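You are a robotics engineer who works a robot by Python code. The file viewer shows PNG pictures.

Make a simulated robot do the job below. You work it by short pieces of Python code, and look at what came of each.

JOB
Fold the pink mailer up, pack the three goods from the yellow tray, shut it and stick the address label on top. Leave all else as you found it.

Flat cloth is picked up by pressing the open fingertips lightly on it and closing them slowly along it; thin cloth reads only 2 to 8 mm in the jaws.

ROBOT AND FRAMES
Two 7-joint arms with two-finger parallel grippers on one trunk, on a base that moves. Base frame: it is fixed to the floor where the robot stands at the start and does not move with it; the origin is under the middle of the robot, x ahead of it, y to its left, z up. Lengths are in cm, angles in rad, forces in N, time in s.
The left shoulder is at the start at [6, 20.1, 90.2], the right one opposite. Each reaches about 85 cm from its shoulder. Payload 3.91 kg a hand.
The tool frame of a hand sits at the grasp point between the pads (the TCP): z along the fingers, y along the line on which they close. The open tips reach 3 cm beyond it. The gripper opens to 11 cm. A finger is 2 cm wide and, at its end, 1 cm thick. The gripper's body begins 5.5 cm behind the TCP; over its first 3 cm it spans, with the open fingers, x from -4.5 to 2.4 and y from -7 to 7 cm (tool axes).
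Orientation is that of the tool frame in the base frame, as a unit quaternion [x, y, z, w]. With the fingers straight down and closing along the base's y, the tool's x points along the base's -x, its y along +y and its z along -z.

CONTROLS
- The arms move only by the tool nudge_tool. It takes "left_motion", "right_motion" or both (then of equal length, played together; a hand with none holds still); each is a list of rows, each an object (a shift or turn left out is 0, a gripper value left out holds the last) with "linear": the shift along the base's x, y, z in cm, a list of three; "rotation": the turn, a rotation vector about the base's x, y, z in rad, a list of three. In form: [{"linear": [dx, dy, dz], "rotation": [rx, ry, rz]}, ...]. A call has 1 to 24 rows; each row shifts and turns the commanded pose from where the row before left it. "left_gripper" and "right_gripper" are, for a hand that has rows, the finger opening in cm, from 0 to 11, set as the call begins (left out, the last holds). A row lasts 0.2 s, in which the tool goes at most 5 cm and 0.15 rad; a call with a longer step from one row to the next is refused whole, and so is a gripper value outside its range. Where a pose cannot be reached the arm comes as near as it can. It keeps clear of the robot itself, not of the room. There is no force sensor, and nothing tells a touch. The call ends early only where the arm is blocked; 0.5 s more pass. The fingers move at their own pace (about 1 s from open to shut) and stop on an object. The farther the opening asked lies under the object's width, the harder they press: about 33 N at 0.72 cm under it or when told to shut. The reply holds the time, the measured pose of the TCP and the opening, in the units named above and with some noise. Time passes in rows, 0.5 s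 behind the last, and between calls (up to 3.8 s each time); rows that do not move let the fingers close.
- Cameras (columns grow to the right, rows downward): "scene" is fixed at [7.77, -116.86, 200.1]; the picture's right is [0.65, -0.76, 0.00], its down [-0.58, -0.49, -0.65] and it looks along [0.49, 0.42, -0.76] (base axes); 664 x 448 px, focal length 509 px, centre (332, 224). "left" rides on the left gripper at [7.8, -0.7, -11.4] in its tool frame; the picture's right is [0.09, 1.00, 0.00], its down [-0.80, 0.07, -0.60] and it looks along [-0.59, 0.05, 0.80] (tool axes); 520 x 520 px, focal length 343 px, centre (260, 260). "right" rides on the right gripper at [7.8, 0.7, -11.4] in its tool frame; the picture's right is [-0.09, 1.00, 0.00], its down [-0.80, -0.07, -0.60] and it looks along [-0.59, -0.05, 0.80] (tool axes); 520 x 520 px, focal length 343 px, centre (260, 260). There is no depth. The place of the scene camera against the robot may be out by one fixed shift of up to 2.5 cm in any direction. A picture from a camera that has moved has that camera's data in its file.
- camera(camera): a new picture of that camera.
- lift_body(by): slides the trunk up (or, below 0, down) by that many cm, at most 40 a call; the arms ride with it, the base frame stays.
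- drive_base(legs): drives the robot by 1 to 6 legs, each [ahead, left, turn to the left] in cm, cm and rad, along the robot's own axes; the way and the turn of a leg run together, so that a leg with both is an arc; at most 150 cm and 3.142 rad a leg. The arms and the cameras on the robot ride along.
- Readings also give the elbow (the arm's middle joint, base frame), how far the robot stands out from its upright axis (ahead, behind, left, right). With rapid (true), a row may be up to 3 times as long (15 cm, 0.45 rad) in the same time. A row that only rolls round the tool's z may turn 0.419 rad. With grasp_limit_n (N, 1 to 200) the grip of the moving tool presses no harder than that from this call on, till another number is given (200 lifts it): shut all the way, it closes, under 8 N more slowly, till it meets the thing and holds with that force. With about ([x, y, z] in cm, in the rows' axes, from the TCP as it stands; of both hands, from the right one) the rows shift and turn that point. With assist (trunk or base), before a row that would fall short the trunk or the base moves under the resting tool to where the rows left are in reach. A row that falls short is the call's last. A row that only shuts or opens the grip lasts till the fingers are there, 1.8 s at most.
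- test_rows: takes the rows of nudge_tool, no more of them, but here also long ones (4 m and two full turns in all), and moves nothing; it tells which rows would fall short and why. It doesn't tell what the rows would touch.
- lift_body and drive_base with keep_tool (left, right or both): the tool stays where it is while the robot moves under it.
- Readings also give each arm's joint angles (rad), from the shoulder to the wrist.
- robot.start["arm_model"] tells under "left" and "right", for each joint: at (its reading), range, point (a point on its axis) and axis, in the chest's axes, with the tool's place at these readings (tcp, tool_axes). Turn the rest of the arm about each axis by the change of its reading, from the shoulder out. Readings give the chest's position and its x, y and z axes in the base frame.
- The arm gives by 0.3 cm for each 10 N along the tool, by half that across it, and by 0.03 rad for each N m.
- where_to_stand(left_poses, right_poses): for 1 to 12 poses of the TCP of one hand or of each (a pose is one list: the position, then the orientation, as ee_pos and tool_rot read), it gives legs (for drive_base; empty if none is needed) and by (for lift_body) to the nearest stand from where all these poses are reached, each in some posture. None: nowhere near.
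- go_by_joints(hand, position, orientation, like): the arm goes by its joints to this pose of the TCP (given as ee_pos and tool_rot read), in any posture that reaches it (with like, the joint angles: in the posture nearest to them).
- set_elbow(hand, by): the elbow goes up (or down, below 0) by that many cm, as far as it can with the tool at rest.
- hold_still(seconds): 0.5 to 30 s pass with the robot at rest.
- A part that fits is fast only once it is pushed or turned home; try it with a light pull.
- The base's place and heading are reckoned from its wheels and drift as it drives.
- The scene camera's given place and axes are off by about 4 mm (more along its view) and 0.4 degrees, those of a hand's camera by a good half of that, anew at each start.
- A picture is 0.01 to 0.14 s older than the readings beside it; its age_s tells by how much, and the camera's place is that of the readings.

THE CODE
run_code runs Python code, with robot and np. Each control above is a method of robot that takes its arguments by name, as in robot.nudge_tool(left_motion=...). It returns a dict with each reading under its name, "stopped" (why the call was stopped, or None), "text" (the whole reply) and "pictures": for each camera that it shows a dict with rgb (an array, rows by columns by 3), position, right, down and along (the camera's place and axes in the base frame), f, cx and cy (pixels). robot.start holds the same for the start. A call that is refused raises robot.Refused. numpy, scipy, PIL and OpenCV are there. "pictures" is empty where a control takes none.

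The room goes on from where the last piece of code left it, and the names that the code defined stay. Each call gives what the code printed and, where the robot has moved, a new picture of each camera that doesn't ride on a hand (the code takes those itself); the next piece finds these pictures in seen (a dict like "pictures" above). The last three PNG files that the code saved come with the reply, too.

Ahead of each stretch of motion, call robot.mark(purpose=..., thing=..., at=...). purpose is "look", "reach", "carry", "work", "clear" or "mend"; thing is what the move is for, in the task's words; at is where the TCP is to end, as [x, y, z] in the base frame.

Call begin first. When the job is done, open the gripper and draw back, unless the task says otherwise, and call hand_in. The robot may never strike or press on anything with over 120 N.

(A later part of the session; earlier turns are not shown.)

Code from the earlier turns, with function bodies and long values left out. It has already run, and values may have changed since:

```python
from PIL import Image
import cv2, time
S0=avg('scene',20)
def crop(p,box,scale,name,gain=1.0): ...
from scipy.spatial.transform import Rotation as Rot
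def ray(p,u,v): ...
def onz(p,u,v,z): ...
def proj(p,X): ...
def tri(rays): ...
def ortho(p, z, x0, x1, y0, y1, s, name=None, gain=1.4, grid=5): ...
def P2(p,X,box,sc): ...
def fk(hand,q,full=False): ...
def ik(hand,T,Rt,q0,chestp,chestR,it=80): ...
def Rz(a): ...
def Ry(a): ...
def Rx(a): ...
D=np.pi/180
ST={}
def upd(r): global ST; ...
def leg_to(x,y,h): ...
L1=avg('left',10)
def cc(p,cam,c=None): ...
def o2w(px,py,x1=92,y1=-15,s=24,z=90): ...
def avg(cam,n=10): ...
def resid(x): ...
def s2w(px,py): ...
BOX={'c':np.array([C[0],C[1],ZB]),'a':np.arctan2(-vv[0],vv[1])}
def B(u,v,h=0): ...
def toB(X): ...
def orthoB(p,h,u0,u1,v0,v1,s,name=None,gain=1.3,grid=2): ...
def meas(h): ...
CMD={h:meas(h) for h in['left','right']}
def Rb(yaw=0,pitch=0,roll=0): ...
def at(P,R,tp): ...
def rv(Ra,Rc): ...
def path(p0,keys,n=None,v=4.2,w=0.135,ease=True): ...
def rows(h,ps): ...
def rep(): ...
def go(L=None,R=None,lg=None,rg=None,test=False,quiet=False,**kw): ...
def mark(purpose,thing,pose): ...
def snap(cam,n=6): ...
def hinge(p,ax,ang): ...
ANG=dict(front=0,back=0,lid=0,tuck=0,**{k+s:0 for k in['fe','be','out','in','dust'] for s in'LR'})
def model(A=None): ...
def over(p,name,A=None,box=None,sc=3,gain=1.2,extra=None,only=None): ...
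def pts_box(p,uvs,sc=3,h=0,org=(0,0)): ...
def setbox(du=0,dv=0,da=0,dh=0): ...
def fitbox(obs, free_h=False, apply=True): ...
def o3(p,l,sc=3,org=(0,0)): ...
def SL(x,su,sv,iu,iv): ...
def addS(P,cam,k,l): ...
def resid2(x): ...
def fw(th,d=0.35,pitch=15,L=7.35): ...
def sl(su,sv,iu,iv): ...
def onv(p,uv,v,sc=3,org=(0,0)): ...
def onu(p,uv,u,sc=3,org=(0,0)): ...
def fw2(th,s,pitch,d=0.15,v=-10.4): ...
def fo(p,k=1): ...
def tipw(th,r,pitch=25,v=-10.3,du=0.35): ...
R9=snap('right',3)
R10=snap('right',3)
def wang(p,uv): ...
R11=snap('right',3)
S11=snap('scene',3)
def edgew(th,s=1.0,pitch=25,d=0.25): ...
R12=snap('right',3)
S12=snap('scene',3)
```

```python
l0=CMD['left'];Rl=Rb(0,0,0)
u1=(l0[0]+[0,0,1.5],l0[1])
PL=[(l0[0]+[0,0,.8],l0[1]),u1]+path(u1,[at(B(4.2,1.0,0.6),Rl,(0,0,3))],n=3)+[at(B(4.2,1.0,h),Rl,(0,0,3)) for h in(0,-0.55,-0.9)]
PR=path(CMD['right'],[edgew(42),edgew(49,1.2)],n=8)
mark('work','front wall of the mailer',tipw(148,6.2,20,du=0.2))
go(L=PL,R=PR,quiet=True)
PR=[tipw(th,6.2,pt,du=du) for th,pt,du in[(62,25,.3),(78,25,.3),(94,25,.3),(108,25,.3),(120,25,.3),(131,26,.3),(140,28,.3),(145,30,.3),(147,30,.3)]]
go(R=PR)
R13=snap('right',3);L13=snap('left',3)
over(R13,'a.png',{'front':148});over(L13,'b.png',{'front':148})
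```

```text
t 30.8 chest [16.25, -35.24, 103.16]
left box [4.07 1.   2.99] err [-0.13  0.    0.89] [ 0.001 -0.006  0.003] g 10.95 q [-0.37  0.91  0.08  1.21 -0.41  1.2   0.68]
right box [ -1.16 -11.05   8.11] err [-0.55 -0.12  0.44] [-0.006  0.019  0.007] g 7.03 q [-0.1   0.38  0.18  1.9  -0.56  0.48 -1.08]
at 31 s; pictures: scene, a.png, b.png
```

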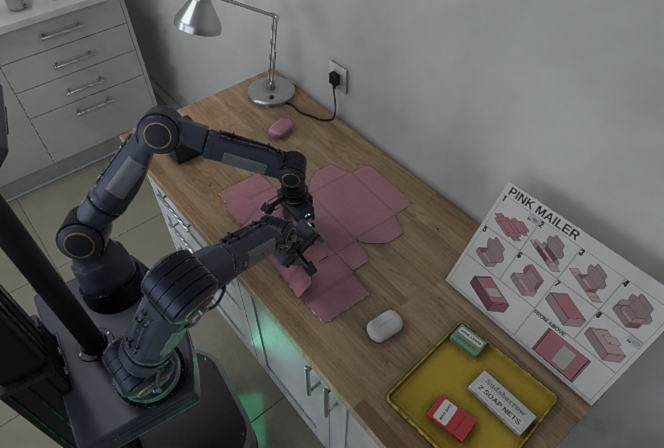

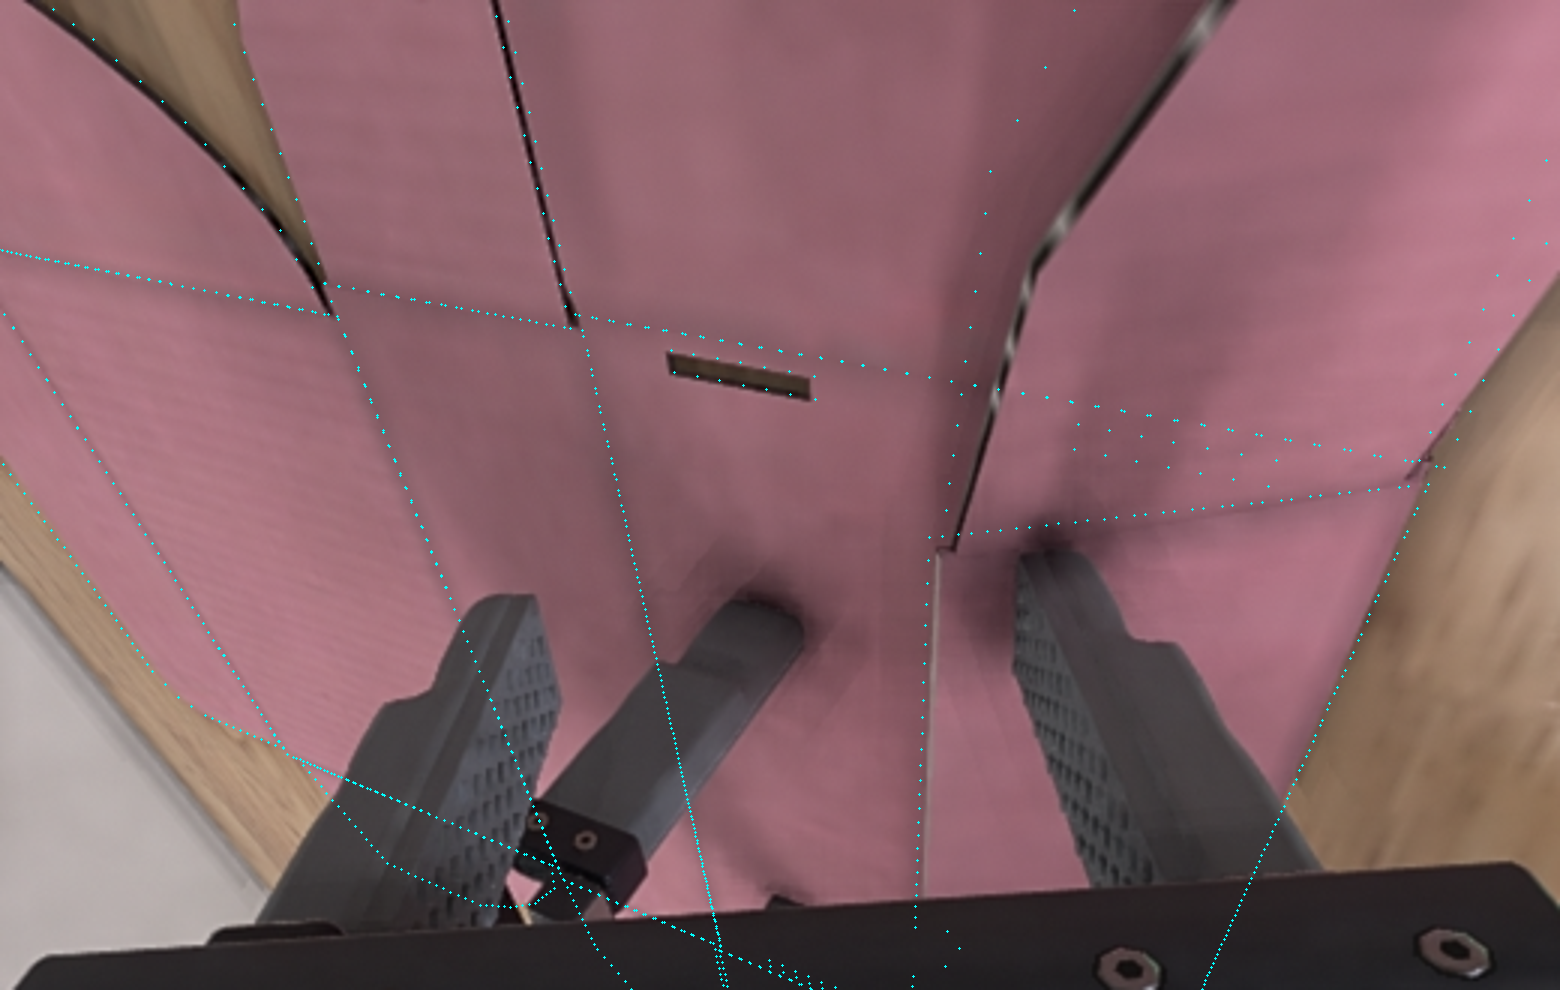

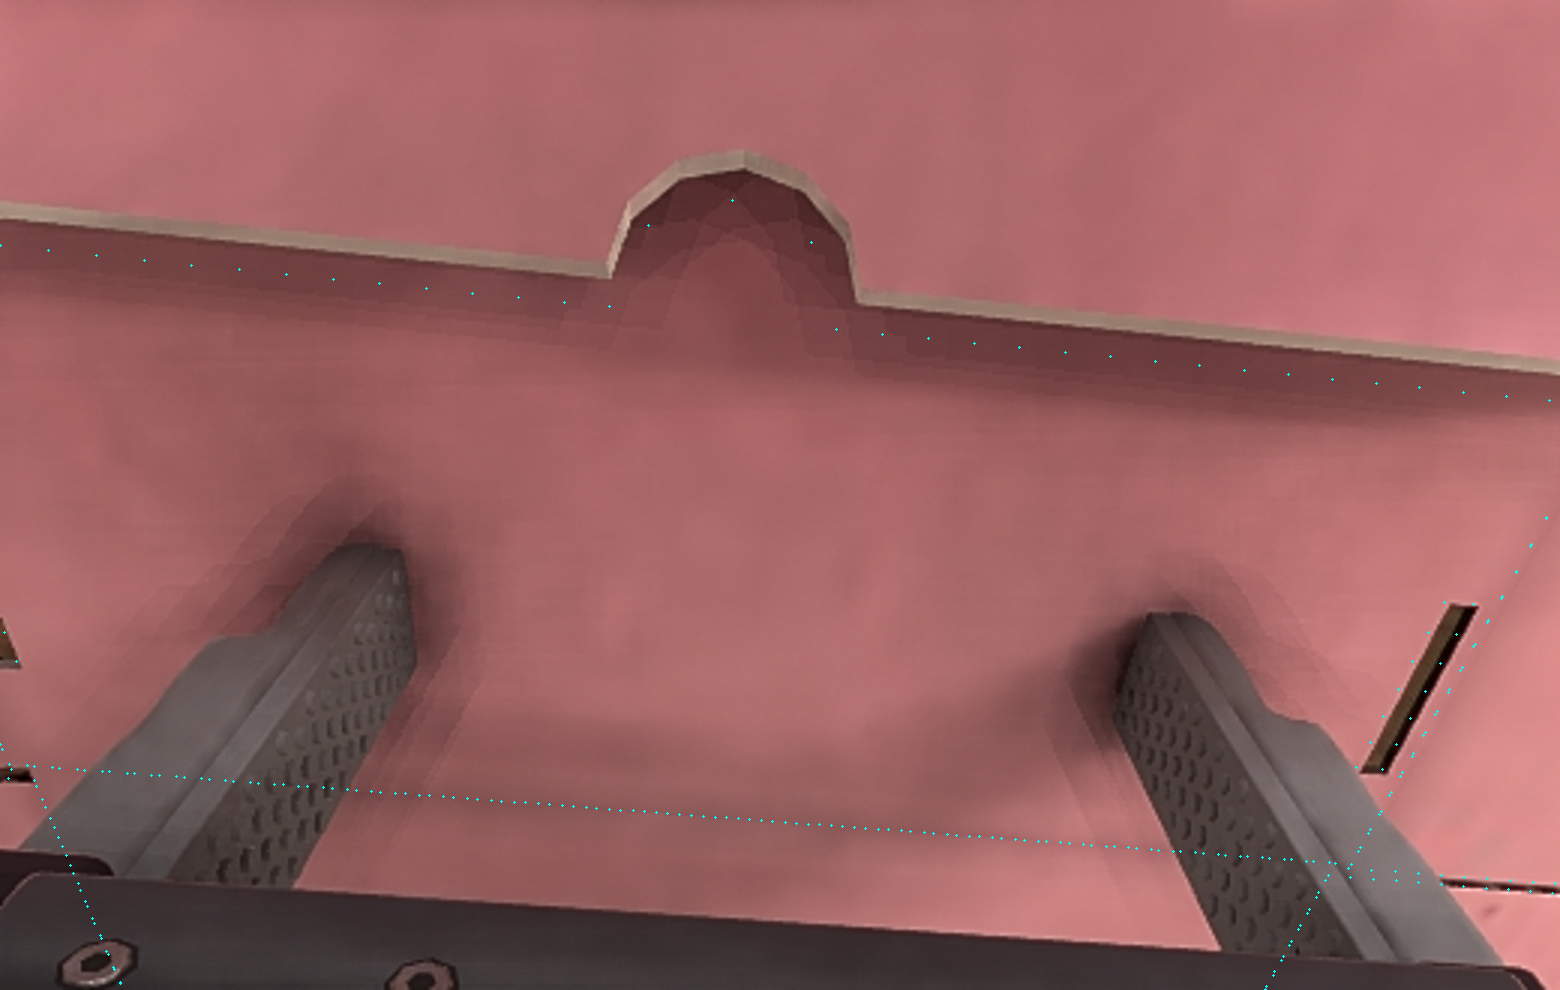

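```python
print(wang(R13,(938,555)))
PR=[tipw(th,6.2,pt,du=.3) for th,pt in[(138,28),(122,25),(104,25),(86,25),(72,25),(63,25)]]
go(R=PR)
R14=snap('right',3);L14=snap('left',3)
over(R14,'a.png',{'front':80});over(L14,'b.png',{'front':80})
```

```text
(array([ -1.69, -11.45,   4.23]), np.float64(144.0))
t 32.8 chest [16.34, -35.18, 103.27]
left box [4.08 1.   2.99] err [-0.12  0.    0.89] [ 0.    -0.004  0.005] g 10.95 q [-0.37  0.91  0.08  1.21 -0.41  1.2   0.68]
right box [ -8.58 -10.9    9.76] err [-0.28  0.02  0.23] [-0.002 -0.002  0.005] g 6.99 q [-0.09  0.18  0.24  2.07 -0.47  0.57 -1.08]
at 33 s; pictures: scene, a.png, b.png
```

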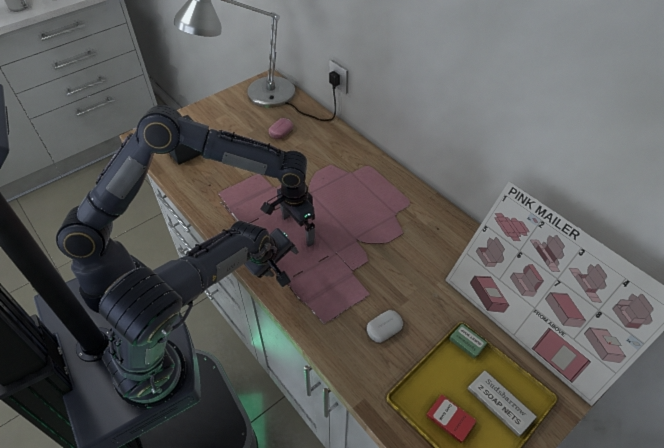

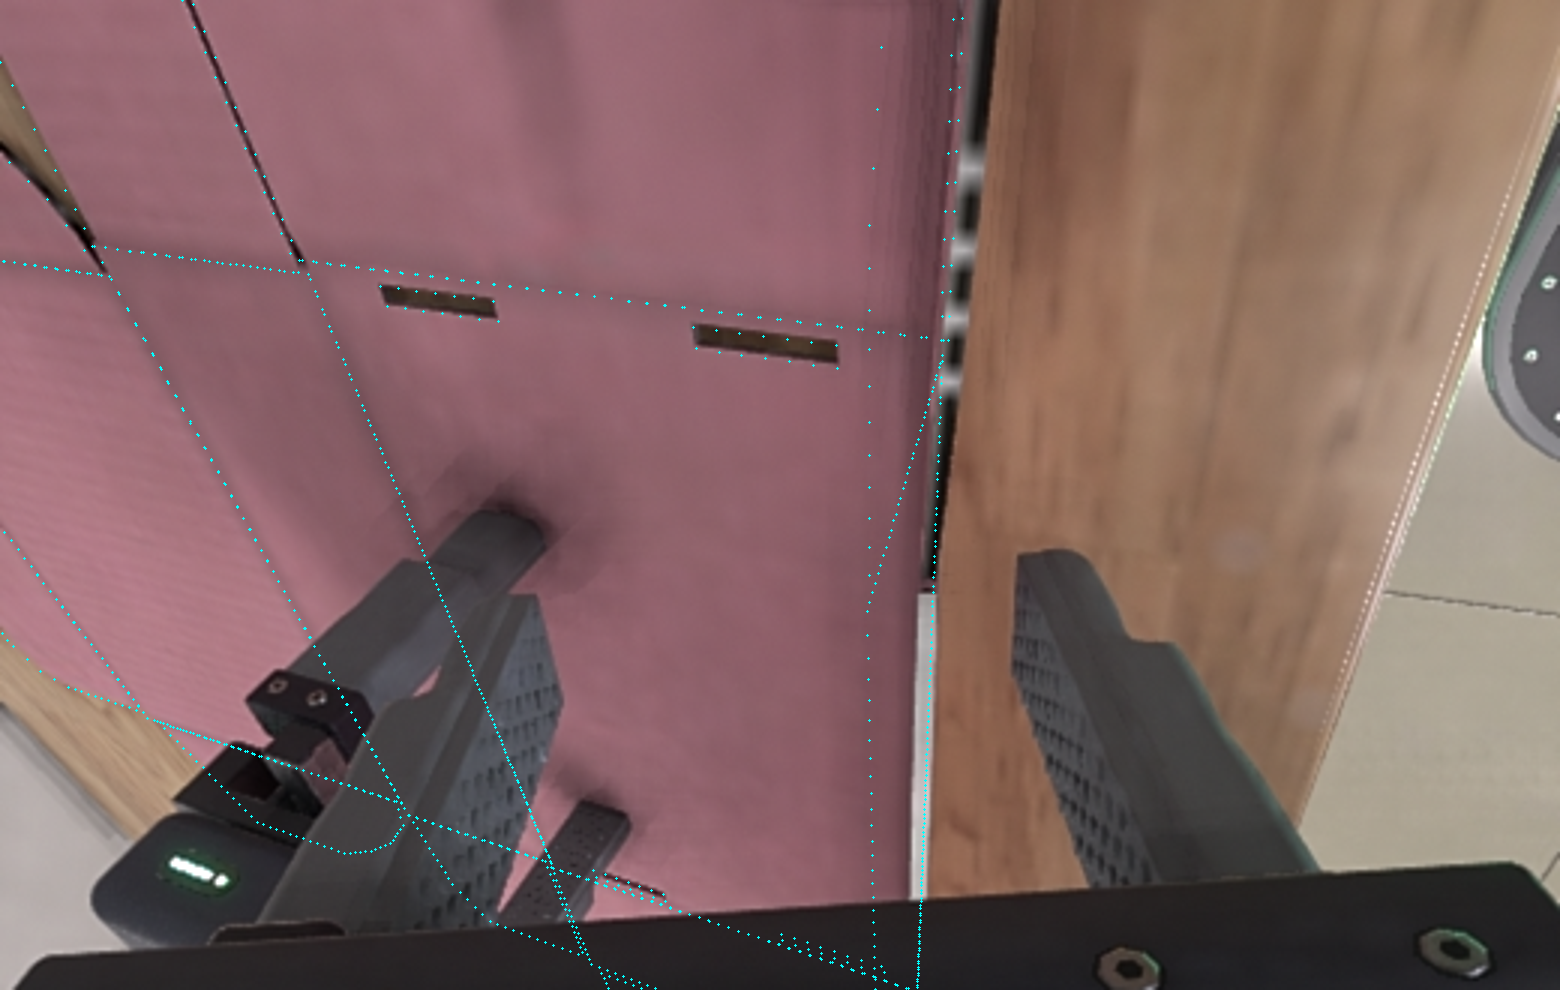

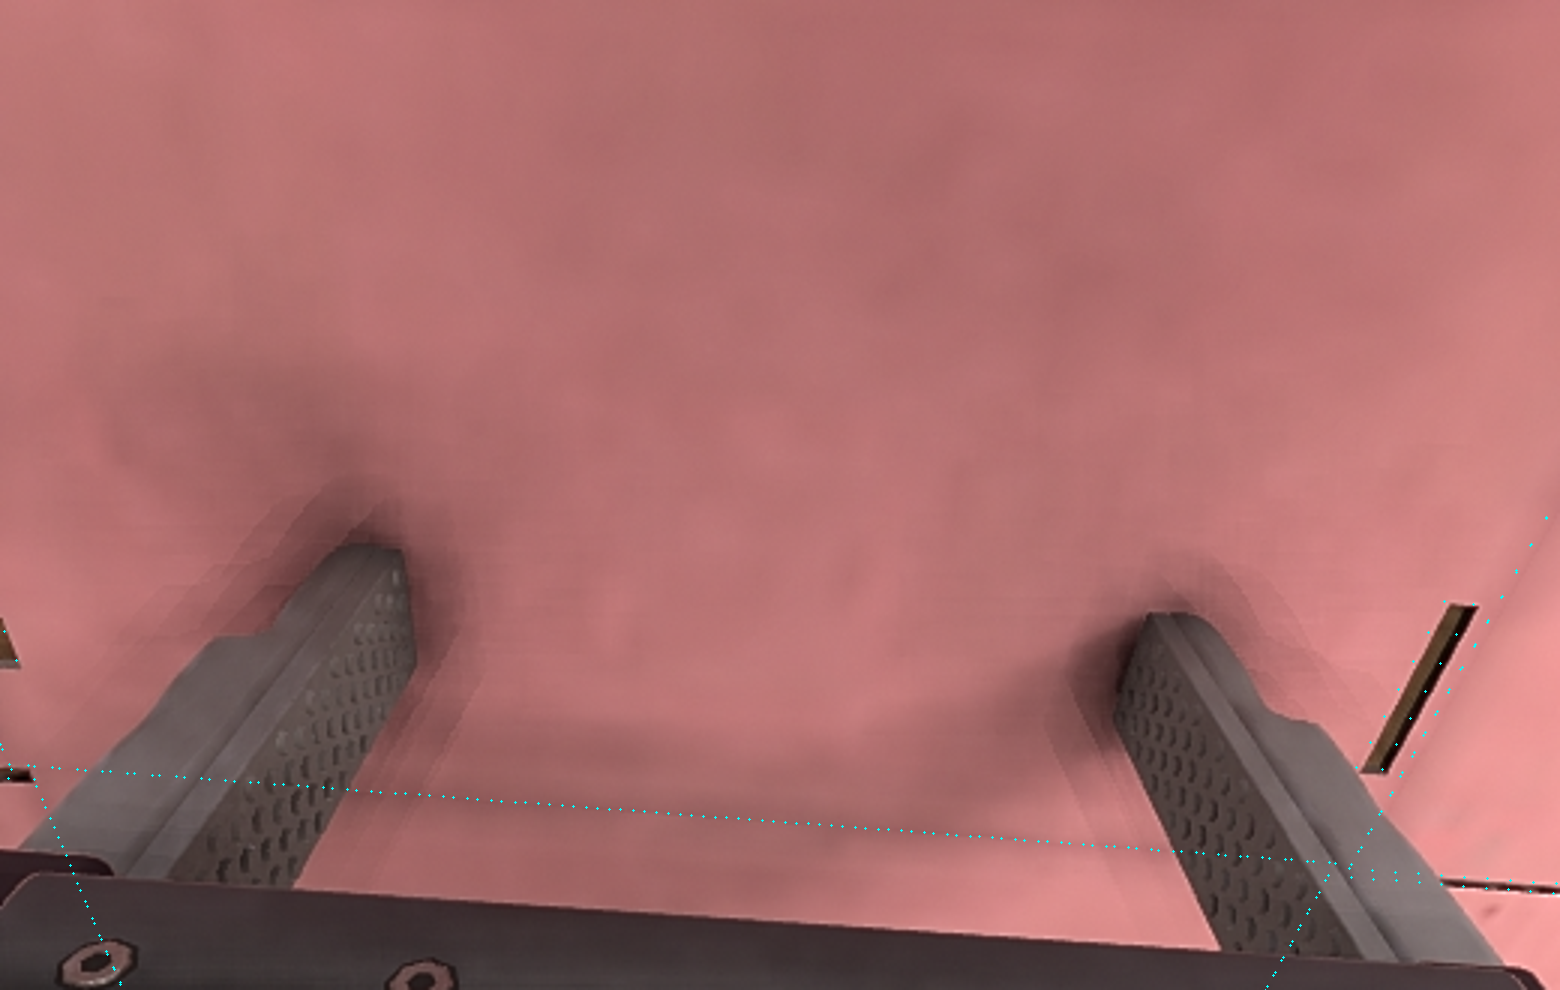

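```python
print(wang(R14,(927,593)))
```

```text
(array([ -9.58, -11.45,   6.59]), np.float64(73.9))
at 33 s; pictures: none, as the robot has not moved
```

```python
ANG['front']=74
def prims(g,hand):
    cy=-0.7 if hand=='left' else 0.7;h=g/2;P=[]
    for s,n in[(1,'f+'),(-1,'f-')]:
        P+=[(n,'b',np.array([0,s*(h+.5),1.85]),np.array([1,.5,1.15])),(n,'b',np.array([0,s*(h+.75),-2.4]),np.array([1,.75,3.1])),('car','b',np.array([0,s*(h+.7),-6.5]),np.array([1.3,.85,1.5]))]
    P+=[('body','b',np.array([0,0,-8.5]),np.array([2.4,5.5,3])),('motor','b',np.array([-3.2,0,-8.5]),np.array([1.3,3.,3])),('flange','s',np.array([0,0,-13.5]),4.3),('wrist','s',np.array([0,0,-20.5]),6.0),('cam','s',np.array([8.3,cy,-12.]),2.2),('cam','s',np.array([5.5,cy,-13.]),1.2)]
    return P
def sd(X,pr):
    if pr[1]=='s': return np.linalg.norm(X-pr[2],axis=-1)-pr[3]
    q=abs(X-pr[2])-pr[3];return np.linalg.norm(np.maximum(q,0),axis=-1)+np.minimum(q.max(-1),0)
def surf(pr):
    if pr[1]=='s':
        k=np.arange(60)+.5;z=1-2*k/60;t=2.4*k;r=np.sqrt(1-z*z);return pr[2]+pr[3]*np.c_[r*np.cos(t),r*np.sin(t),z]
    g=np.stack(np.meshgrid(*[np.linspace(-1,1,max(2,int(2*e/1.0)+1)) for e in pr[3]]),-1).reshape(-1,3)
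    return pr[2]+g[abs(g).max(1)>.99]*pr[3]
def polypts(q,st=0.4):
    out=[]
    for a,b in zip(q,np.roll(q,-1,0)): out.append(a+np.linspace(0,1,max(2,int(np.linalg.norm(a-b)/0.25)))[:,None]*(b-a))
    n=np.cross(q[1]-q[0],q[-1]-q[0]);n/=np.linalg.norm(n);e1=(q[1]-q[0])/np.linalg.norm(q[1]-q[0]);e2=np.cross(n,e1)
    p2=np.c_[(q-q[0])@e1,(q-q[0])@e2].astype(np.float32)
    from matplotlib.path import Path
    G=np.stack(np.meshgrid(np.arange(p2[:,0].min(),p2[:,0].max(),st),np.arange(p2[:,1].min(),p2[:,1].max(),st)),-1).reshape(-1,2)
    G=G[Path(p2).contains_points(G)];out.append(q[0]+G[:,:1]*e1+G[:,1:]*e2)
    return np.concatenate(out)
try: import matplotlib
except Exception as e:
    print('no mpl')
    def polypts(q,st=0.4):
        out=[]
        for a,b in zip(q,np.roll(q,-1,0)): out.append(a+np.linspace(0,1,max(2,int(np.linalg.norm(a-b)/0.25)))[:,None]*(b-a))
        n=np.cross(q[1]-q[0],q[-1]-q[0]);n/=np.linalg.norm(n);e1=(q[1]-q[0])/np.linalg.norm(q[1]-q[0]);e2=np.cross(n,e1)
        p2=np.c_[(q-q[0])@e1,(q-q[0])@e2].astype(np.float32)
        G=np.stack(np.meshgrid(np.arange(p2[:,0].min(),p2[:,0].max(),st),np.arange(p2[:,1].min(),p2[:,1].max(),st)),-1).reshape(-1,2)
        G=G[[cv2.pointPolygonTest(p2,(float(a),float(b)),False)>0 for a,b in G]];out.append(q[0]+G[:,:1]*e1+G[:,1:]*e2)
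        return np.concatenate(out)
S0c=cc(S0,'scene');ZT=91.12
def blob(c,ext,ang=0):
    pr=('o','b',np.zeros(3),np.array(ext,float));return c+surf(pr)@Rz(ang).T
OBJ={'ysoap':blob(onz(S0c,242,148,ZT+1.6),(3,4.6,1.7),-.2),'psoap':blob(onz(S0c,281,128,ZT+1.6),(4.6,3,1.7),.2),'wsoap':blob(onz(S0c,385,326,ZT+1.6),(4.8,3.2,1.7),-.1),'printer':blob(onz(S0c,181,134,ZT+8)-[0,0,3.5],(6,6.5,4.6),-.17)}
for k,v in OBJ.items(): print(k,toB(v.mean(0)).round(1))
_mc={}
def mpts(A):
    a=dict(ANG);a.update(A or{});key=tuple(sorted((k,round(float(v),1)) for k,v in a.items()))
    if key not in _mc: _mc[key]={n:polypts(q) for n,q in model(A).items() if not n.startswith('slot')}
    return _mc[key]
def clear(hand,pose,g,A=None,other=None,thr=1.0,skip=()):
    T,R=pose;PR_=prims(g,hand);out={}
    W={n:BOX['c']+q@Rz(BOX['a']).T for n,q in mpts(A).items()};W.update(OBJ)
    if other is not None:
        oh='left' if hand=='right' else 'right'
        W['HAND']=np.concatenate([other[0][0]+surf(p)@other[0][1].T for p in prims(other[1],oh)])
    for n,X in W.items():
        if n in skip:continue
        Xt=(X-T)@R
        for p in PR_:
            d=sd(Xt,p).min()
            if d<(thr+1.5 if n=='HAND' else thr): out[p[0]+':'+n]=min(out.get(p[0]+':'+n,9),round(float(d),1))
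    for p in PR_:
        d=(T+surf(p)@R.T)[:,2].min()-ZT
        if d<thr: out[p[0]+':table']=min(out.get(p[0]+':table',9),round(float(d),1))
    return out
def chest(): return np.array(ST['chest position']),np.array(ST['chest axes']).T
print(chest()[1],ST['robot x, y, heading'])
Sx=snap('scene',4);I=np.array(crop(Sx,(220,150,340,300),9,'a.png',1.8))
for h in['left','right']:
    T,R=meas(h)
    for p in prims(ST[h+'_grip_width'],h):
        for x,y in (proj(Sx,T+surf(p)@R.T)-[220,150])*9: cv2.circle(I,(int(x),int(y)),1,(255,255,0),-1)
Image.fromarray(I).save('a.png')
```

```text
no mpl
ysoap [ 8.  38.7  1.4]
psoap [23.2 39.8  1.4]
wsoap [  3.9 -36.4   1.4]
printer [-6.8 48.4  4.3]
[[ 9.581e-01  2.865e-01  4.000e-04]
 [-2.865e-01  9.581e-01 -6.000e-04]
 [-5.000e-04  5.000e-04  1.000e+00]] [16.3, -35.16, -0.292]
at 33 s; pictures: a.png
```

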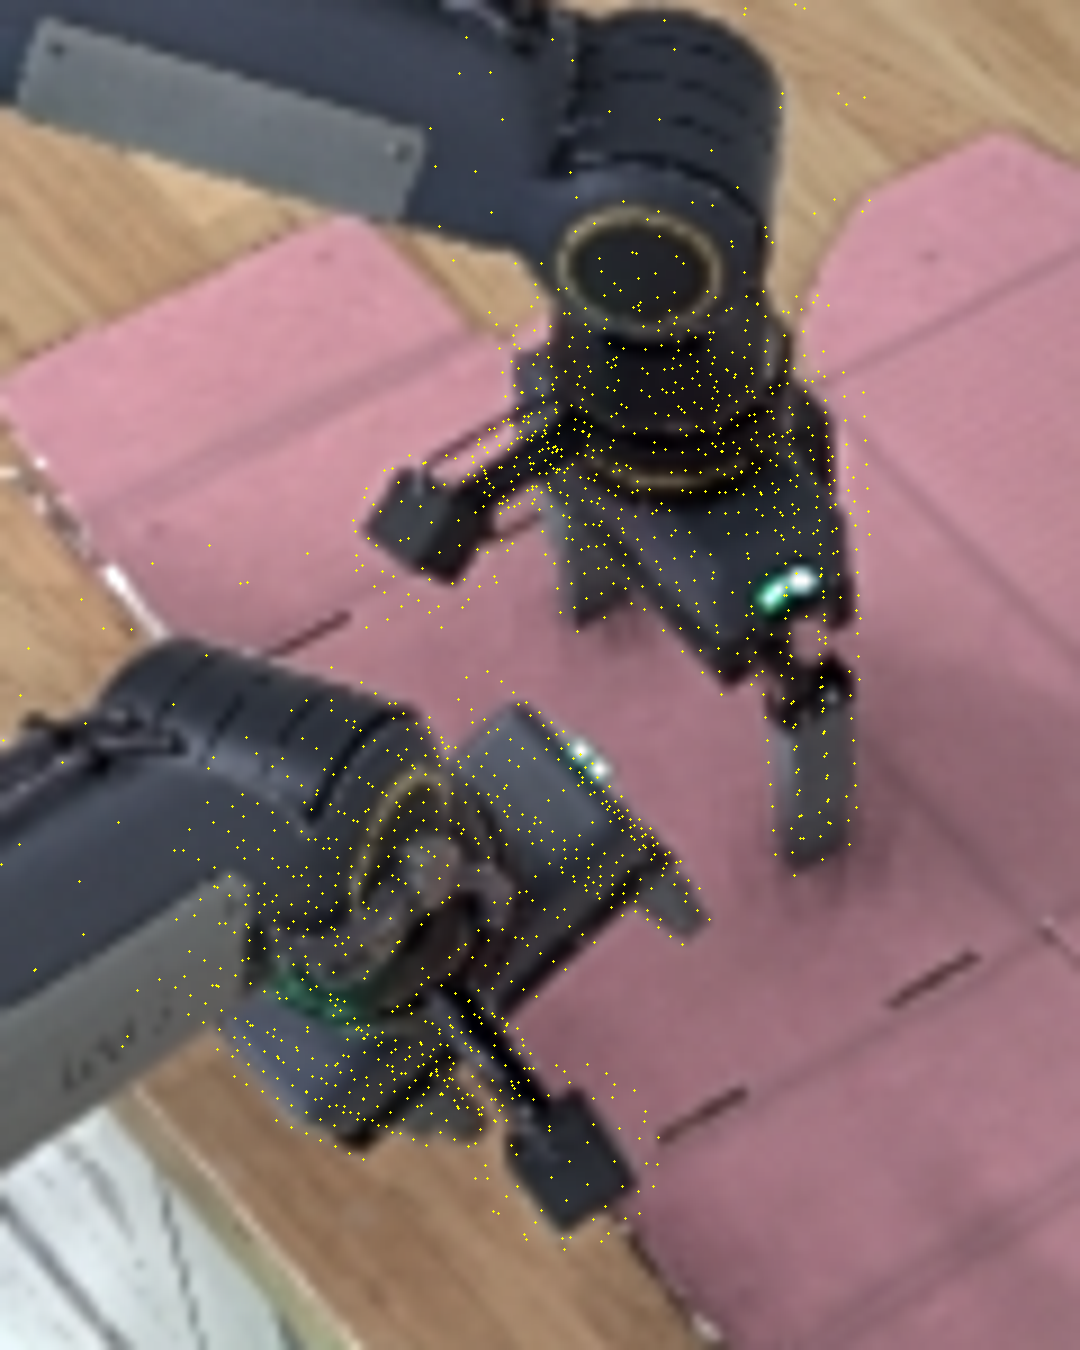

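```python
def ax(z,x):
    z=np.array(z,float);z/=np.linalg.norm(z);x=np.array(x,float);x-=z*(x@z);x/=np.linalg.norm(x)
    return Rz(BOX['a'])@np.stack([x,np.cross(z,x),z],1)
def ikpath(hand,poses,q0=None,show=True):
    q=np.array(ST[hand+'_joint angles'] if q0 is None else q0);cp,cR=chest();out=[]
    for p in poses:
        q,e=ik(hand,p[0],p[1],q,cp,cR);out.append((q,e))
    return out
def spat(th,r,v,rho,el,psi,g,away):
    # back finger's pad touches the sheet's outer face at radius r, tip at v
    e=np.array([np.cos(th*D),0,np.sin(th*D)]);o=np.array([np.sin(th*D),0,-np.cos(th*D)])
    P=np.array([7.65,v,-.1])+r*e+0.1*o
    z=(np.sin(psi*D)*np.cos(el*D),-np.cos(psi*D)*np.cos(el*D),-np.sin(el*D))
    s=1 if away else -1
    R=ax(z,s*np.array([np.cos(rho*D),0,np.sin(rho*D)]))
    lag=th-rho
    return at(B(*P),R,(-s*np.clip(lag/10,-1,1),-s*g/2,3))
for away in[True,False]:
    print('away',away)
    keys=[(7,10,9.5,7,8,8,11),(30,10,9.5,25,5,5,11),(60,9.5,9.5,45,3,0,11),(100,9.5,9.5,70,5,0,11),(100,9.5,9.5,80,5,0,5),(125,9.3,9.5,90,15,0,5),(143,9,9.5,100,22,0,5)]
    P=[spat(*k,away) for k in keys]
    pre=path(CMD['left'],[(CMD['left'][0]+[0,10,12],Rb(-90 if away else 0,0,-30)),P[0]])
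    qs=ikpath('left',pre+P)[len(pre):]
    for k,p,(q,e) in zip(keys,P,qs): print(k,round(e,1),q.round(2),clear('left',p,k[-1],{'back':k[0]}))
```

```text
away True
(7, 10, 9.5, 7, 8, 8, 11) 0.0 [ 0.65  1.66  1.83  0.95 -0.82  1.22 -2.97] {'f-:lid': 0.0, 'f-:dustL': -0.6, 'f-:table': -0.1, 'car:table': 0.6}
(30, 10, 9.5, 25, 5, 5, 11) 1.2 [ 0.5   1.92  2.54  1.09 -1.44  1.55 -2.97] {'f-:lid': 0.0, 'f-:dustL': -0.4}
(60, 9.5, 9.5, 45, 3, 0, 11) 4.6 [ 0.57  1.97  2.54  1.39 -1.42  1.56 -2.97] {'f-:lid': 0.1, 'f-:dustL': 0.0, 'body:dustL': 0.8}
(100, 9.5, 9.5, 70, 5, 0, 11) 8.1 [ 0.65  2.03  2.54  1.8  -1.49  1.61 -2.97] {'f-:lid': 0.1, 'f-:dustL': 0.1, 'body:dustL': 0.5}
(100, 9.5, 9.5, 80, 5, 0, 5) 12.0 [ 0.63  2.03  2.54  1.82 -1.6   1.6  -2.97] {'f-:lid': 0.1, 'motor:beL': 1.0, 'f-:dustL': 0.1, 'body:dustL': 0.6}
(125, 9.3, 9.5, 90, 15, 0, 5) 13.1 [ 0.62  2.03  2.54  1.98 -1.63  1.77 -2.97] {'f-:lid': 0.1, 'f-:dustL': 0.2, 'body:dustL': -0.2}
(143, 9, 9.5, 100, 22, 0, 5) 15.6 [ 0.58  2.03  2.49  2.11 -1.75  1.89 -2.97] {'f-:lid': 0.2, 'f+:dustL': -0.1, 'car:dustL': -0.3, 'f-:dustL': 0.4, 'body:dustL': -0.4}
away False
(7, 10, 9.5, 7, 8, 8, 11) 0.0 [ 0.48  1.16  0.63  0.94  0.57  1.15 -0.44] {'f+:lid': 0.0, 'f+:dustL': -0.6, 'f+:table': -0.1, 'car:table': 0.6}
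(30, 10, 9.5, 25, 5, 5, 11) 0.0 [ 0.53  1.11  0.73  1.02  0.55  1.18 -0.72] {'f+:lid': 0.0, 'f+:dustL': -0.4}
(60, 9.5, 9.5, 45, 3, 0, 11) 0.0 [ 0.64  1.04  0.84  1.2   0.51  1.2  -1.06] {'f+:lid': 0.1, 'f+:dustL': 0.0, 'body:dustL': 0.8}
(100, 9.5, 9.5, 70, 5, 0, 11) 0.0 [ 0.85  0.93  0.98  1.58  0.48  1.03 -1.54] {'f+:lid': 0.1, 'f+:dustL': 0.1, 'body:dustL': 0.5, 'motor:dustL': 0.3}
(100, 9.5, 9.5, 80, 5, 0, 5) 0.0 [ 0.82  1.01  0.99  1.47  0.4   1.06 -1.68] {'f+:lid': 0.1, 'f+:dustL': 0.1, 'body:dustL': 0.6, 'motor:dustL': 0.3}
(125, 9.3, 9.5, 90, 15, 0, 5) 0.0 [ 0.87  0.89  0.99  1.64  0.31  0.95 -1.8 ] {'f+:lid': 0.1, 'f+:dustL': 0.2, 'body:dustL': -0.2, 'motor:dustL': -0.6}
(143, 9, 9.5, 100, 22, 0, 5) 0.0 [ 0.89  0.85  0.99  1.73  0.2   0.88 -1.94] {'f+:lid': 0.2, 'f+:dustL': 0.4, 'f-:dustL': -0.1, 'car:dustL': -0.3, 'body:dustL': -0.4, 'motor:dustL': 0.4}
at 33 s; pictures: none, as the robot has not moved
```

```python
def pathp(p0,keys,tp,n=None,**kw):
    tp=np.array(tp,float)
    f=lambda p:(p[0]+p[1]@tp,p[1])
    m=n or len(path(p0,keys,**kw))
    while True:
        o=[(P-R@tp,R) for P,R in path(f(p0),[f(k) for k in keys],n=m,**kw)];q=[p0]+o
        if max(np.linalg.norm(b[0]-a[0]) for a,b in zip(q,q[1:]))<4.95 and max(np.linalg.norm(rv(a[1],b[1])) for a,b in zip(q,q[1:]))<.149: return o
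        m+=1
def chk(hand,P,g,A=None,other=None,thr=1.0,skip=(),ikk=True):
    qs=ikpath(hand,P) if ikk else [(np.zeros(7),0)]*len(P)
    for i,(p,(q,e)) in enumerate(zip(P,qs)):
        o=None if other is None else ((other[0][min(i,len(other[0])-1)] if isinstance(other[0],list) else other[0]),other[1])
        a=A[min(i,len(A)-1)] if isinstance(A,list) else A
        c=clear(hand,p,g[min(i,len(g)-1)] if isinstance(g,list) else g,a,o,thr,skip)
        if c or e>.1 or i==len(P)-1: print(i,round(e,1),q.round(2) if ikk else '',c)
Rsp=ax((np.sin(8*D),-np.cos(8*D),-np.tan(8*D)),(-1,0,0))
tpL=(0,5.5,3)
Lpre=at(B(17.8,19.0,1.1),Rsp,tpL)
l0=CMD['left']
PL=[(l0[0]+[0,0,1.5],l0[1])]
PL+=pathp(PL[0],[at(B(9,13,4),Rb(0,4,-30),tpL),at(B(16.5,19,3),ax((np.sin(8*D),-np.cos(8*D),-np.tan(18*D)),(-1,0,0)),tpL),Lpre],tpL)
e=np.array([-np.cos(74*D),0,np.sin(74*D)])
Rpin=(B(*(np.array([-7.65+.15,-9.3,-.1])+6.0*e)),Rb(90,16,12))
PR=path(CMD['right'],[Rpin],n=3)
print(len(PL));chk('left',PL,11,other=(PR,3));chk('right',PR,3)
go(PL,PR,test=True)
```

```text
12
0 0.0 [-0.38  0.91  0.08  1.19 -0.41  1.22  0.67] {'f+:floor': 0.6, 'f-:floor': 0.6, 'f+:table': 0.8, 'f-:table': 0.8}
11 0.0 [ 0.58  1.21  0.69  0.71  0.46  1.4  -0.24] {'f+:table': 0.1, 'car:table': 0.9}
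0 0.0 [-0.1   0.23  0.24  2.06 -0.47  0.59 -1.06] {'f+:front': -0.2, 'f+:feR': 0.2}
1 0.0 [-0.1   0.28  0.23  2.05 -0.46  0.61 -1.05] {'f+:front': 0.6, 'f+:feR': 0.9}
2 0.0 [-0.11  0.32  0.23  2.04 -0.45  0.63 -1.04] {}
every row is in reach
at 33 s; pictures: scene
```

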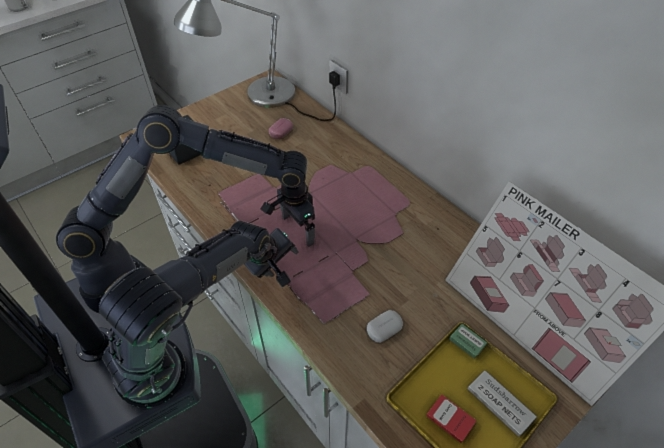

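```python
def armpts(hand,q):
    cp,cR=chest();p,R,pts,axs=fk(hand,q,True);return cp+pts@cR.T
def forearm(hand,q,A=None):
    W=armpts(hand,q);S=W[3]+np.linspace(0,1,20)[:,None]*(W[5]-W[3]);o={}
    for n,X in OBJ.items(): o[n]=round(float(np.linalg.norm(X[:,None]-S[None],axis=-1).min()),1)
    return toB(W[3]).round(1),toB(W[5]).round(1),o
Lpre=at(B(17.8,18.2,1.35),Rsp,tpL)
PL=[(l0[0]+[0,0,1.5],l0[1])]
PL+=pathp(PL[0],[at(B(9,13,4),Rb(0,4,-30),tpL),at(B(16.5,18.2,3),ax((np.sin(8*D),-np.cos(8*D),-np.tan(18*D)),(-1,0,0)),tpL),Lpre],tpL,n=13)
q=ikpath('left',PL)[-1][0];print(forearm('left',q))
q0=np.array(ST['left_joint angles']);q2,e=ik('left',*Lpre,np.array([.3,1.2,0.1,.7,1,1.4,-.2]),*chest());print(q2.round(2),forearm('left',q2))
```

```text
(array([-15.7,  41.4,  17.6]), array([14.6, 40.5, 10.1]), {'ysoap': 7.7, 'psoap': 7.7, 'wsoap': 73.7, 'printer': 5.0})
[ 0.39  1.13  0.12  0.74  0.98  1.5  -0.39] (array([-14.2,  36.9,  21.5]), array([14.5, 40.5, 10.1]), {'ysoap': 7.9, 'psoap': 7.7, 'wsoap': 72.8, 'printer': 7.4})
at 33 s; pictures: none, as the robot has not moved
```

```python
L1c=cc(L1,'left')
PRN={}
for k,a,b in[('tFR',(1257,520),(528,572)),('tFL',(1602,520),(325,335)),('tRR',(1210,790),(892,400)),('tRL',(1505,790),(685,180)),('bFR',(1212,462),(585,778)),('bRR',(1172,705),(948,605)),('lFR',(1343,421),(358,582)),('lFL',(1581,422),(225,418)),('lRL',(1476,737),(630,237)),('lRR',(1274,736),(775,390))]:
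    X,e=tri([ray(L1c,a[0]/3.4,a[1]/3.4),ray(S0c,130+b[0]/12,100+b[1]/12)]);PRN[k]=X;print(k,X.round(2),toB(X).round(1),e)
X,e=tri([ray(L1c,1010/3.4,870/3.4),ray(S0c,242,148)]);print(X,toB(X),e)
```

```text
tFR [64.36 -3.4  98.15] [-11.   45.    6.8] [0.12, 0.12]
tFL [66.7   8.11 98.14] [-11.4  56.7   6.8] [0.12, 0.12]
tRR [74.59 -5.44 98.47] [-0.6 45.3  7.1] [0.03, 0.03]
tRL [76.94  5.92 98.38] [-0.9 56.9  7. ] [0.03, 0.03]
bFR [64.29 -3.42 91.34] [-11.1  44.9   0. ] [0.02, 0.02]
bRR [74.58 -5.57 91.53] [-0.6 45.2  0.2] [0.06, 0.06]
lFR [61.41 -0.67 98.34] [-14.5  47.    7. ] [0.02, 0.02]
lFL [62.83  6.65 98.71] [-14.8  54.4   7.4] [0.01, 0.01]
lRL [73.97  4.35 98.95] [-3.4 54.7  7.6] [0.05, 0.05]
lRR [72.73 -2.96 98.52] [-3.  47.3  7.2] [0.07, 0.07]
[ 81.37665852 -13.76174441  92.60896065] [ 7.8713643  38.71307416  1.27896065] [0.14, 0.14]
at 33 s; pictures: none, as the robot has not moved
```

```python
OBJ['printer']=blob(np.array([70.2,1.0,95.0]),(6.5,6.0,3.9),-.2)
print(forearm('left',q))
mark('reach','lid of the mailer',Lpre)
go(PL,PR,lg=11,rg=0)
L15=snap('left',3);R15=snap('right',3)
over(L15,'a.png');over(R15,'b.png');print(toB(ST['left_elbow']))
```

```text
(array([-15.7,  41.4,  17.6]), array([14.6, 40.5, 10.1]), {'ysoap': 7.7, 'psoap': 7.7, 'wsoap': 73.7, 'printer': 7.0})
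t 36.6 chest [16.44, -35.19, 103.18]
left box [17.44 20.55  7.23] err [0.05 0.18 0.02] [ 0.002 -0.002 -0.005] g 10.98 q [ 0.57  1.19  0.68  0.74  0.48  1.38 -0.25]
right box [-9.24 -9.33  5.8 ] err [-0.08 -0.03  0.13] [-0.    -0.002  0.009] g 0.26 q [-0.1   0.31  0.24  2.05 -0.45  0.63 -1.05]
[-15.85755054  41.39052643  17.77      ]
at 37 s; pictures: scene, a.png, b.png
```

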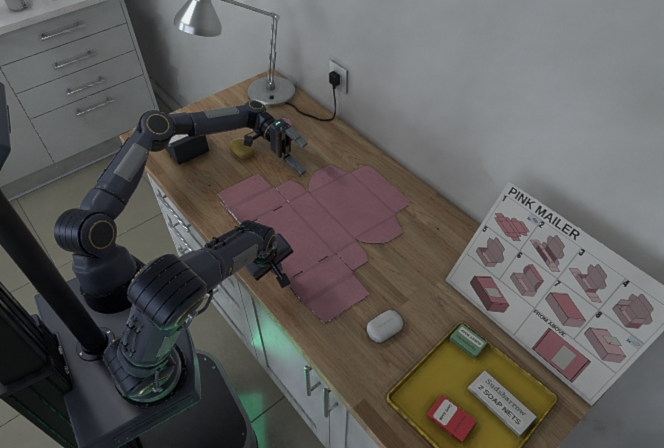

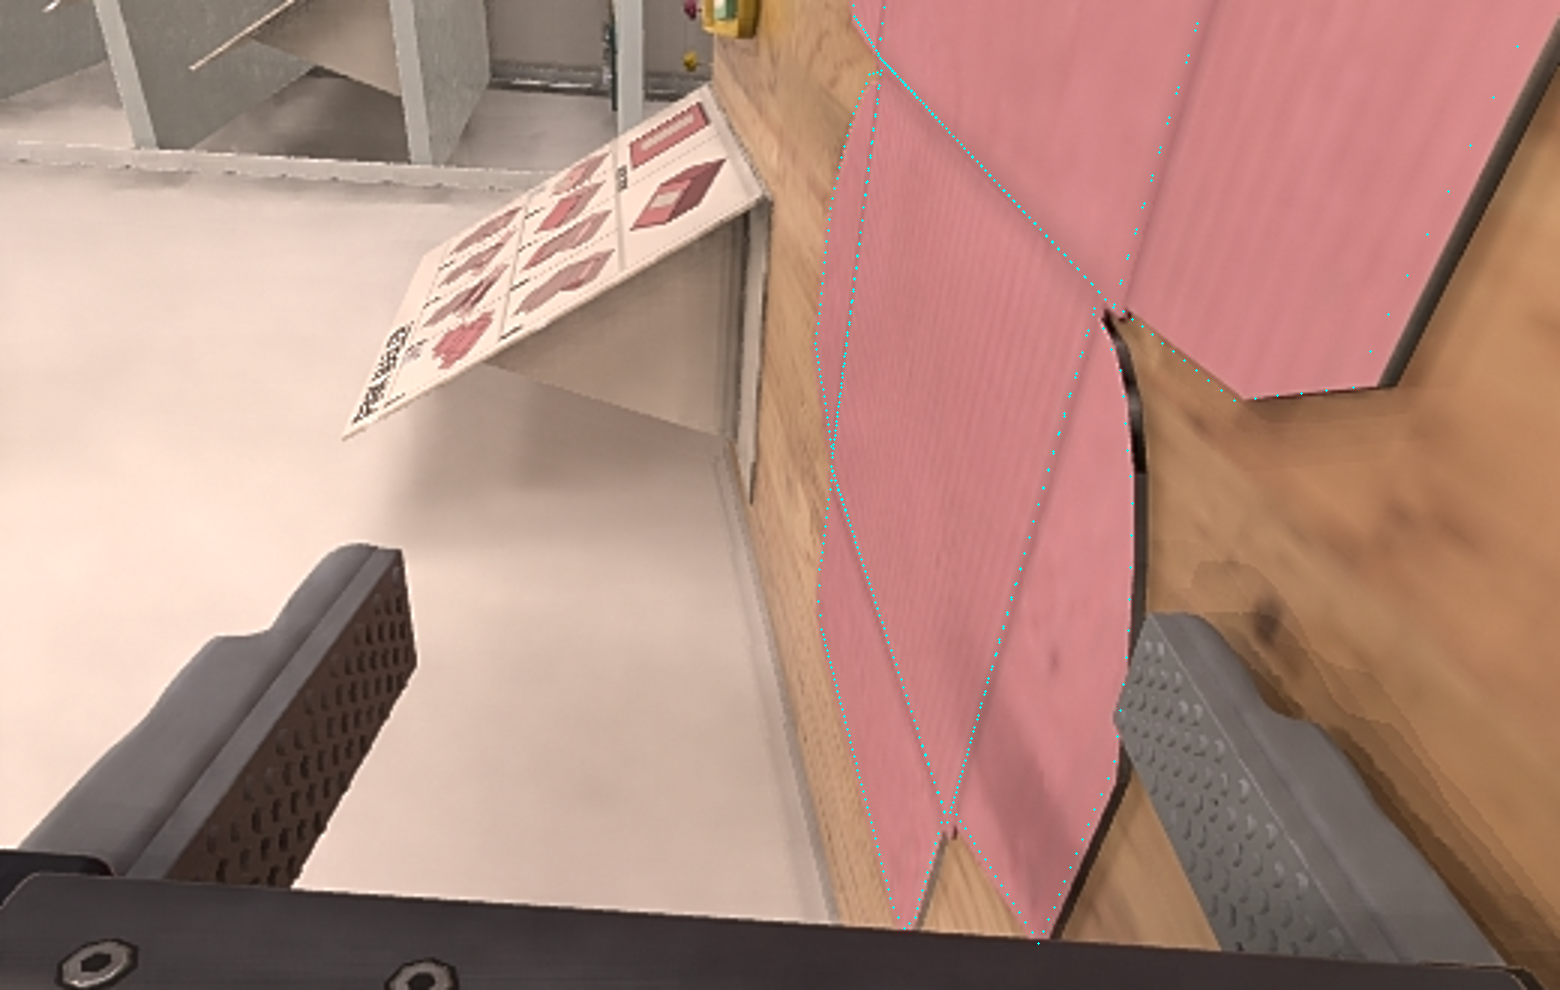

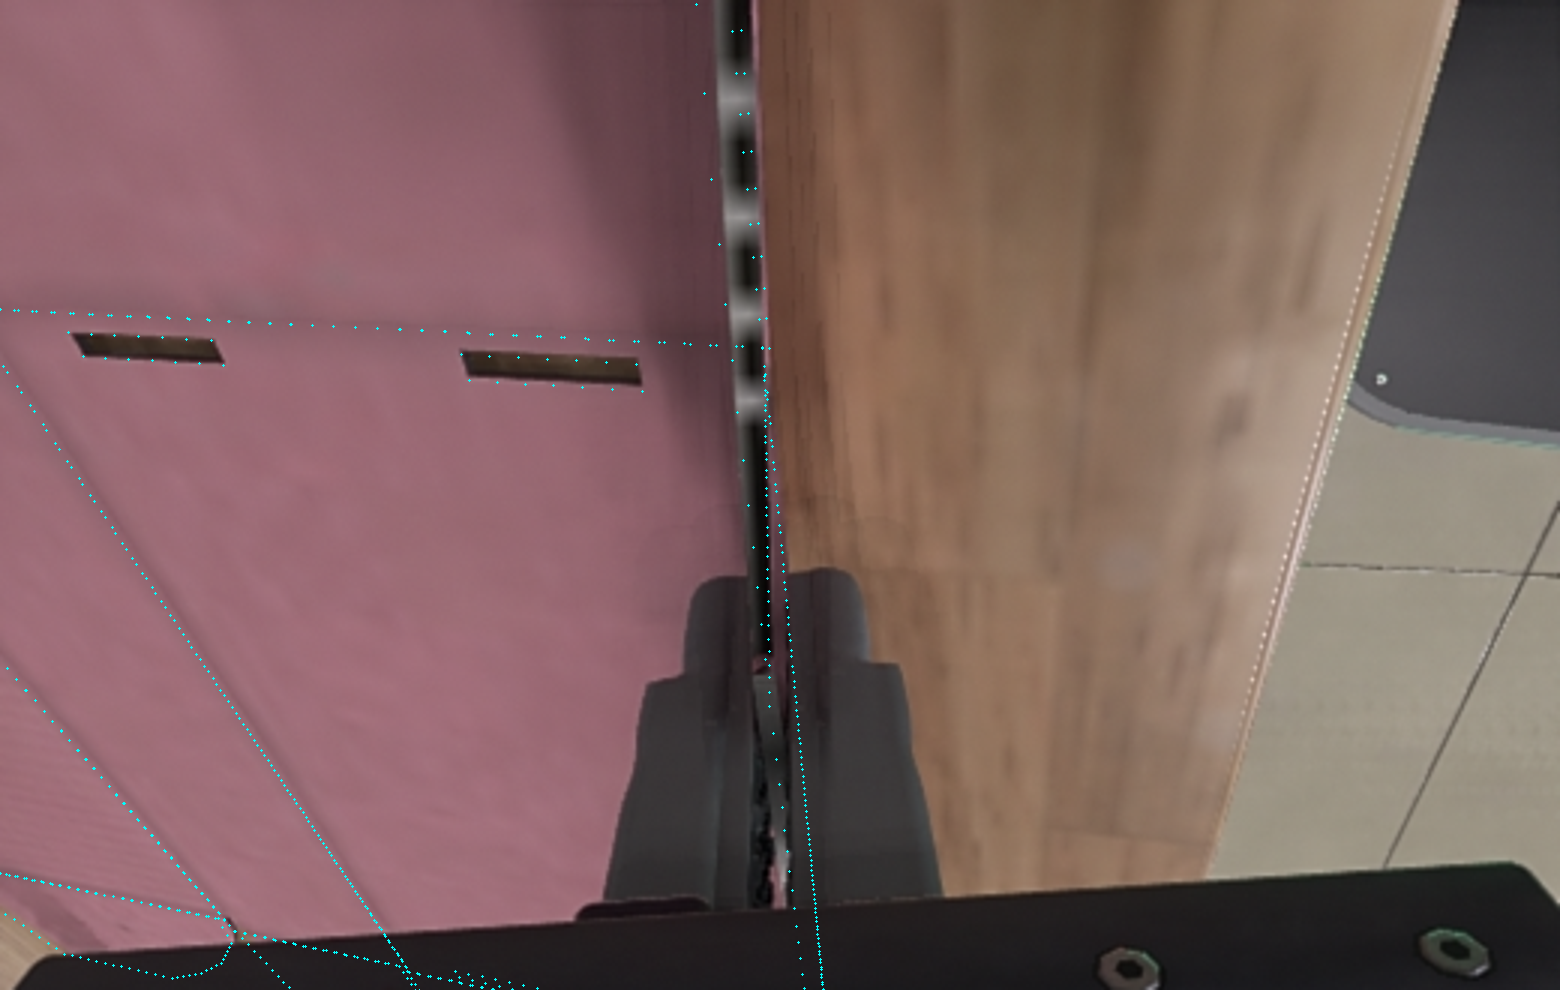

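```python
def about(p,P,axb,deg):
    R=Rot.from_rotvec(Rz(BOX['a'])@np.array(axb,float)*deg*D).as_matrix();return (P+R@(p[0]-P),R@p[1])
Rpin=CMD['right'];piv=B(0,-26.9,-.2)
PR=[about(Rpin,piv,(1,0,0),a) for a in(1,2.7,4.4,5.5)]
mark('work','pink mailer',PR[-1])
go(R=PR)
L16=snap('left',3);S16=snap('scene',3)
ex=[about((B(u,v,0),np.eye(3)),piv,(1,0,0),5.5)[0] for u,v in[(15.15,10.7),(17.2,14.5),(19,15.9),(21.2,17.1),(26.9,17.15),(29.1,10.7),(13.2,18.65),(14.45,16.3)]]
over(L16,'a.png',extra=ex);over(S16,'c.png',sc=6,gain=1.5,extra=ex)
```

```text
t 37.8 chest [16.44, -35.21, 103.18]
left box [17.44 20.53  7.23] err [0.06 0.16 0.02] [ 0.002 -0.002 -0.005] g 10.98 q [ 0.57  1.19  0.68  0.74  0.48  1.38 -0.25]
right box [ -9.32 -10.     7.25] err [-0.16 -0.05 -0.08] [ 0.001 -0.001  0.001] g 0.26 q [ 0.02  0.26  0.3   2.04 -0.27  0.63 -1.23]
at 38 s; pictures: scene, a.png, c.png
```

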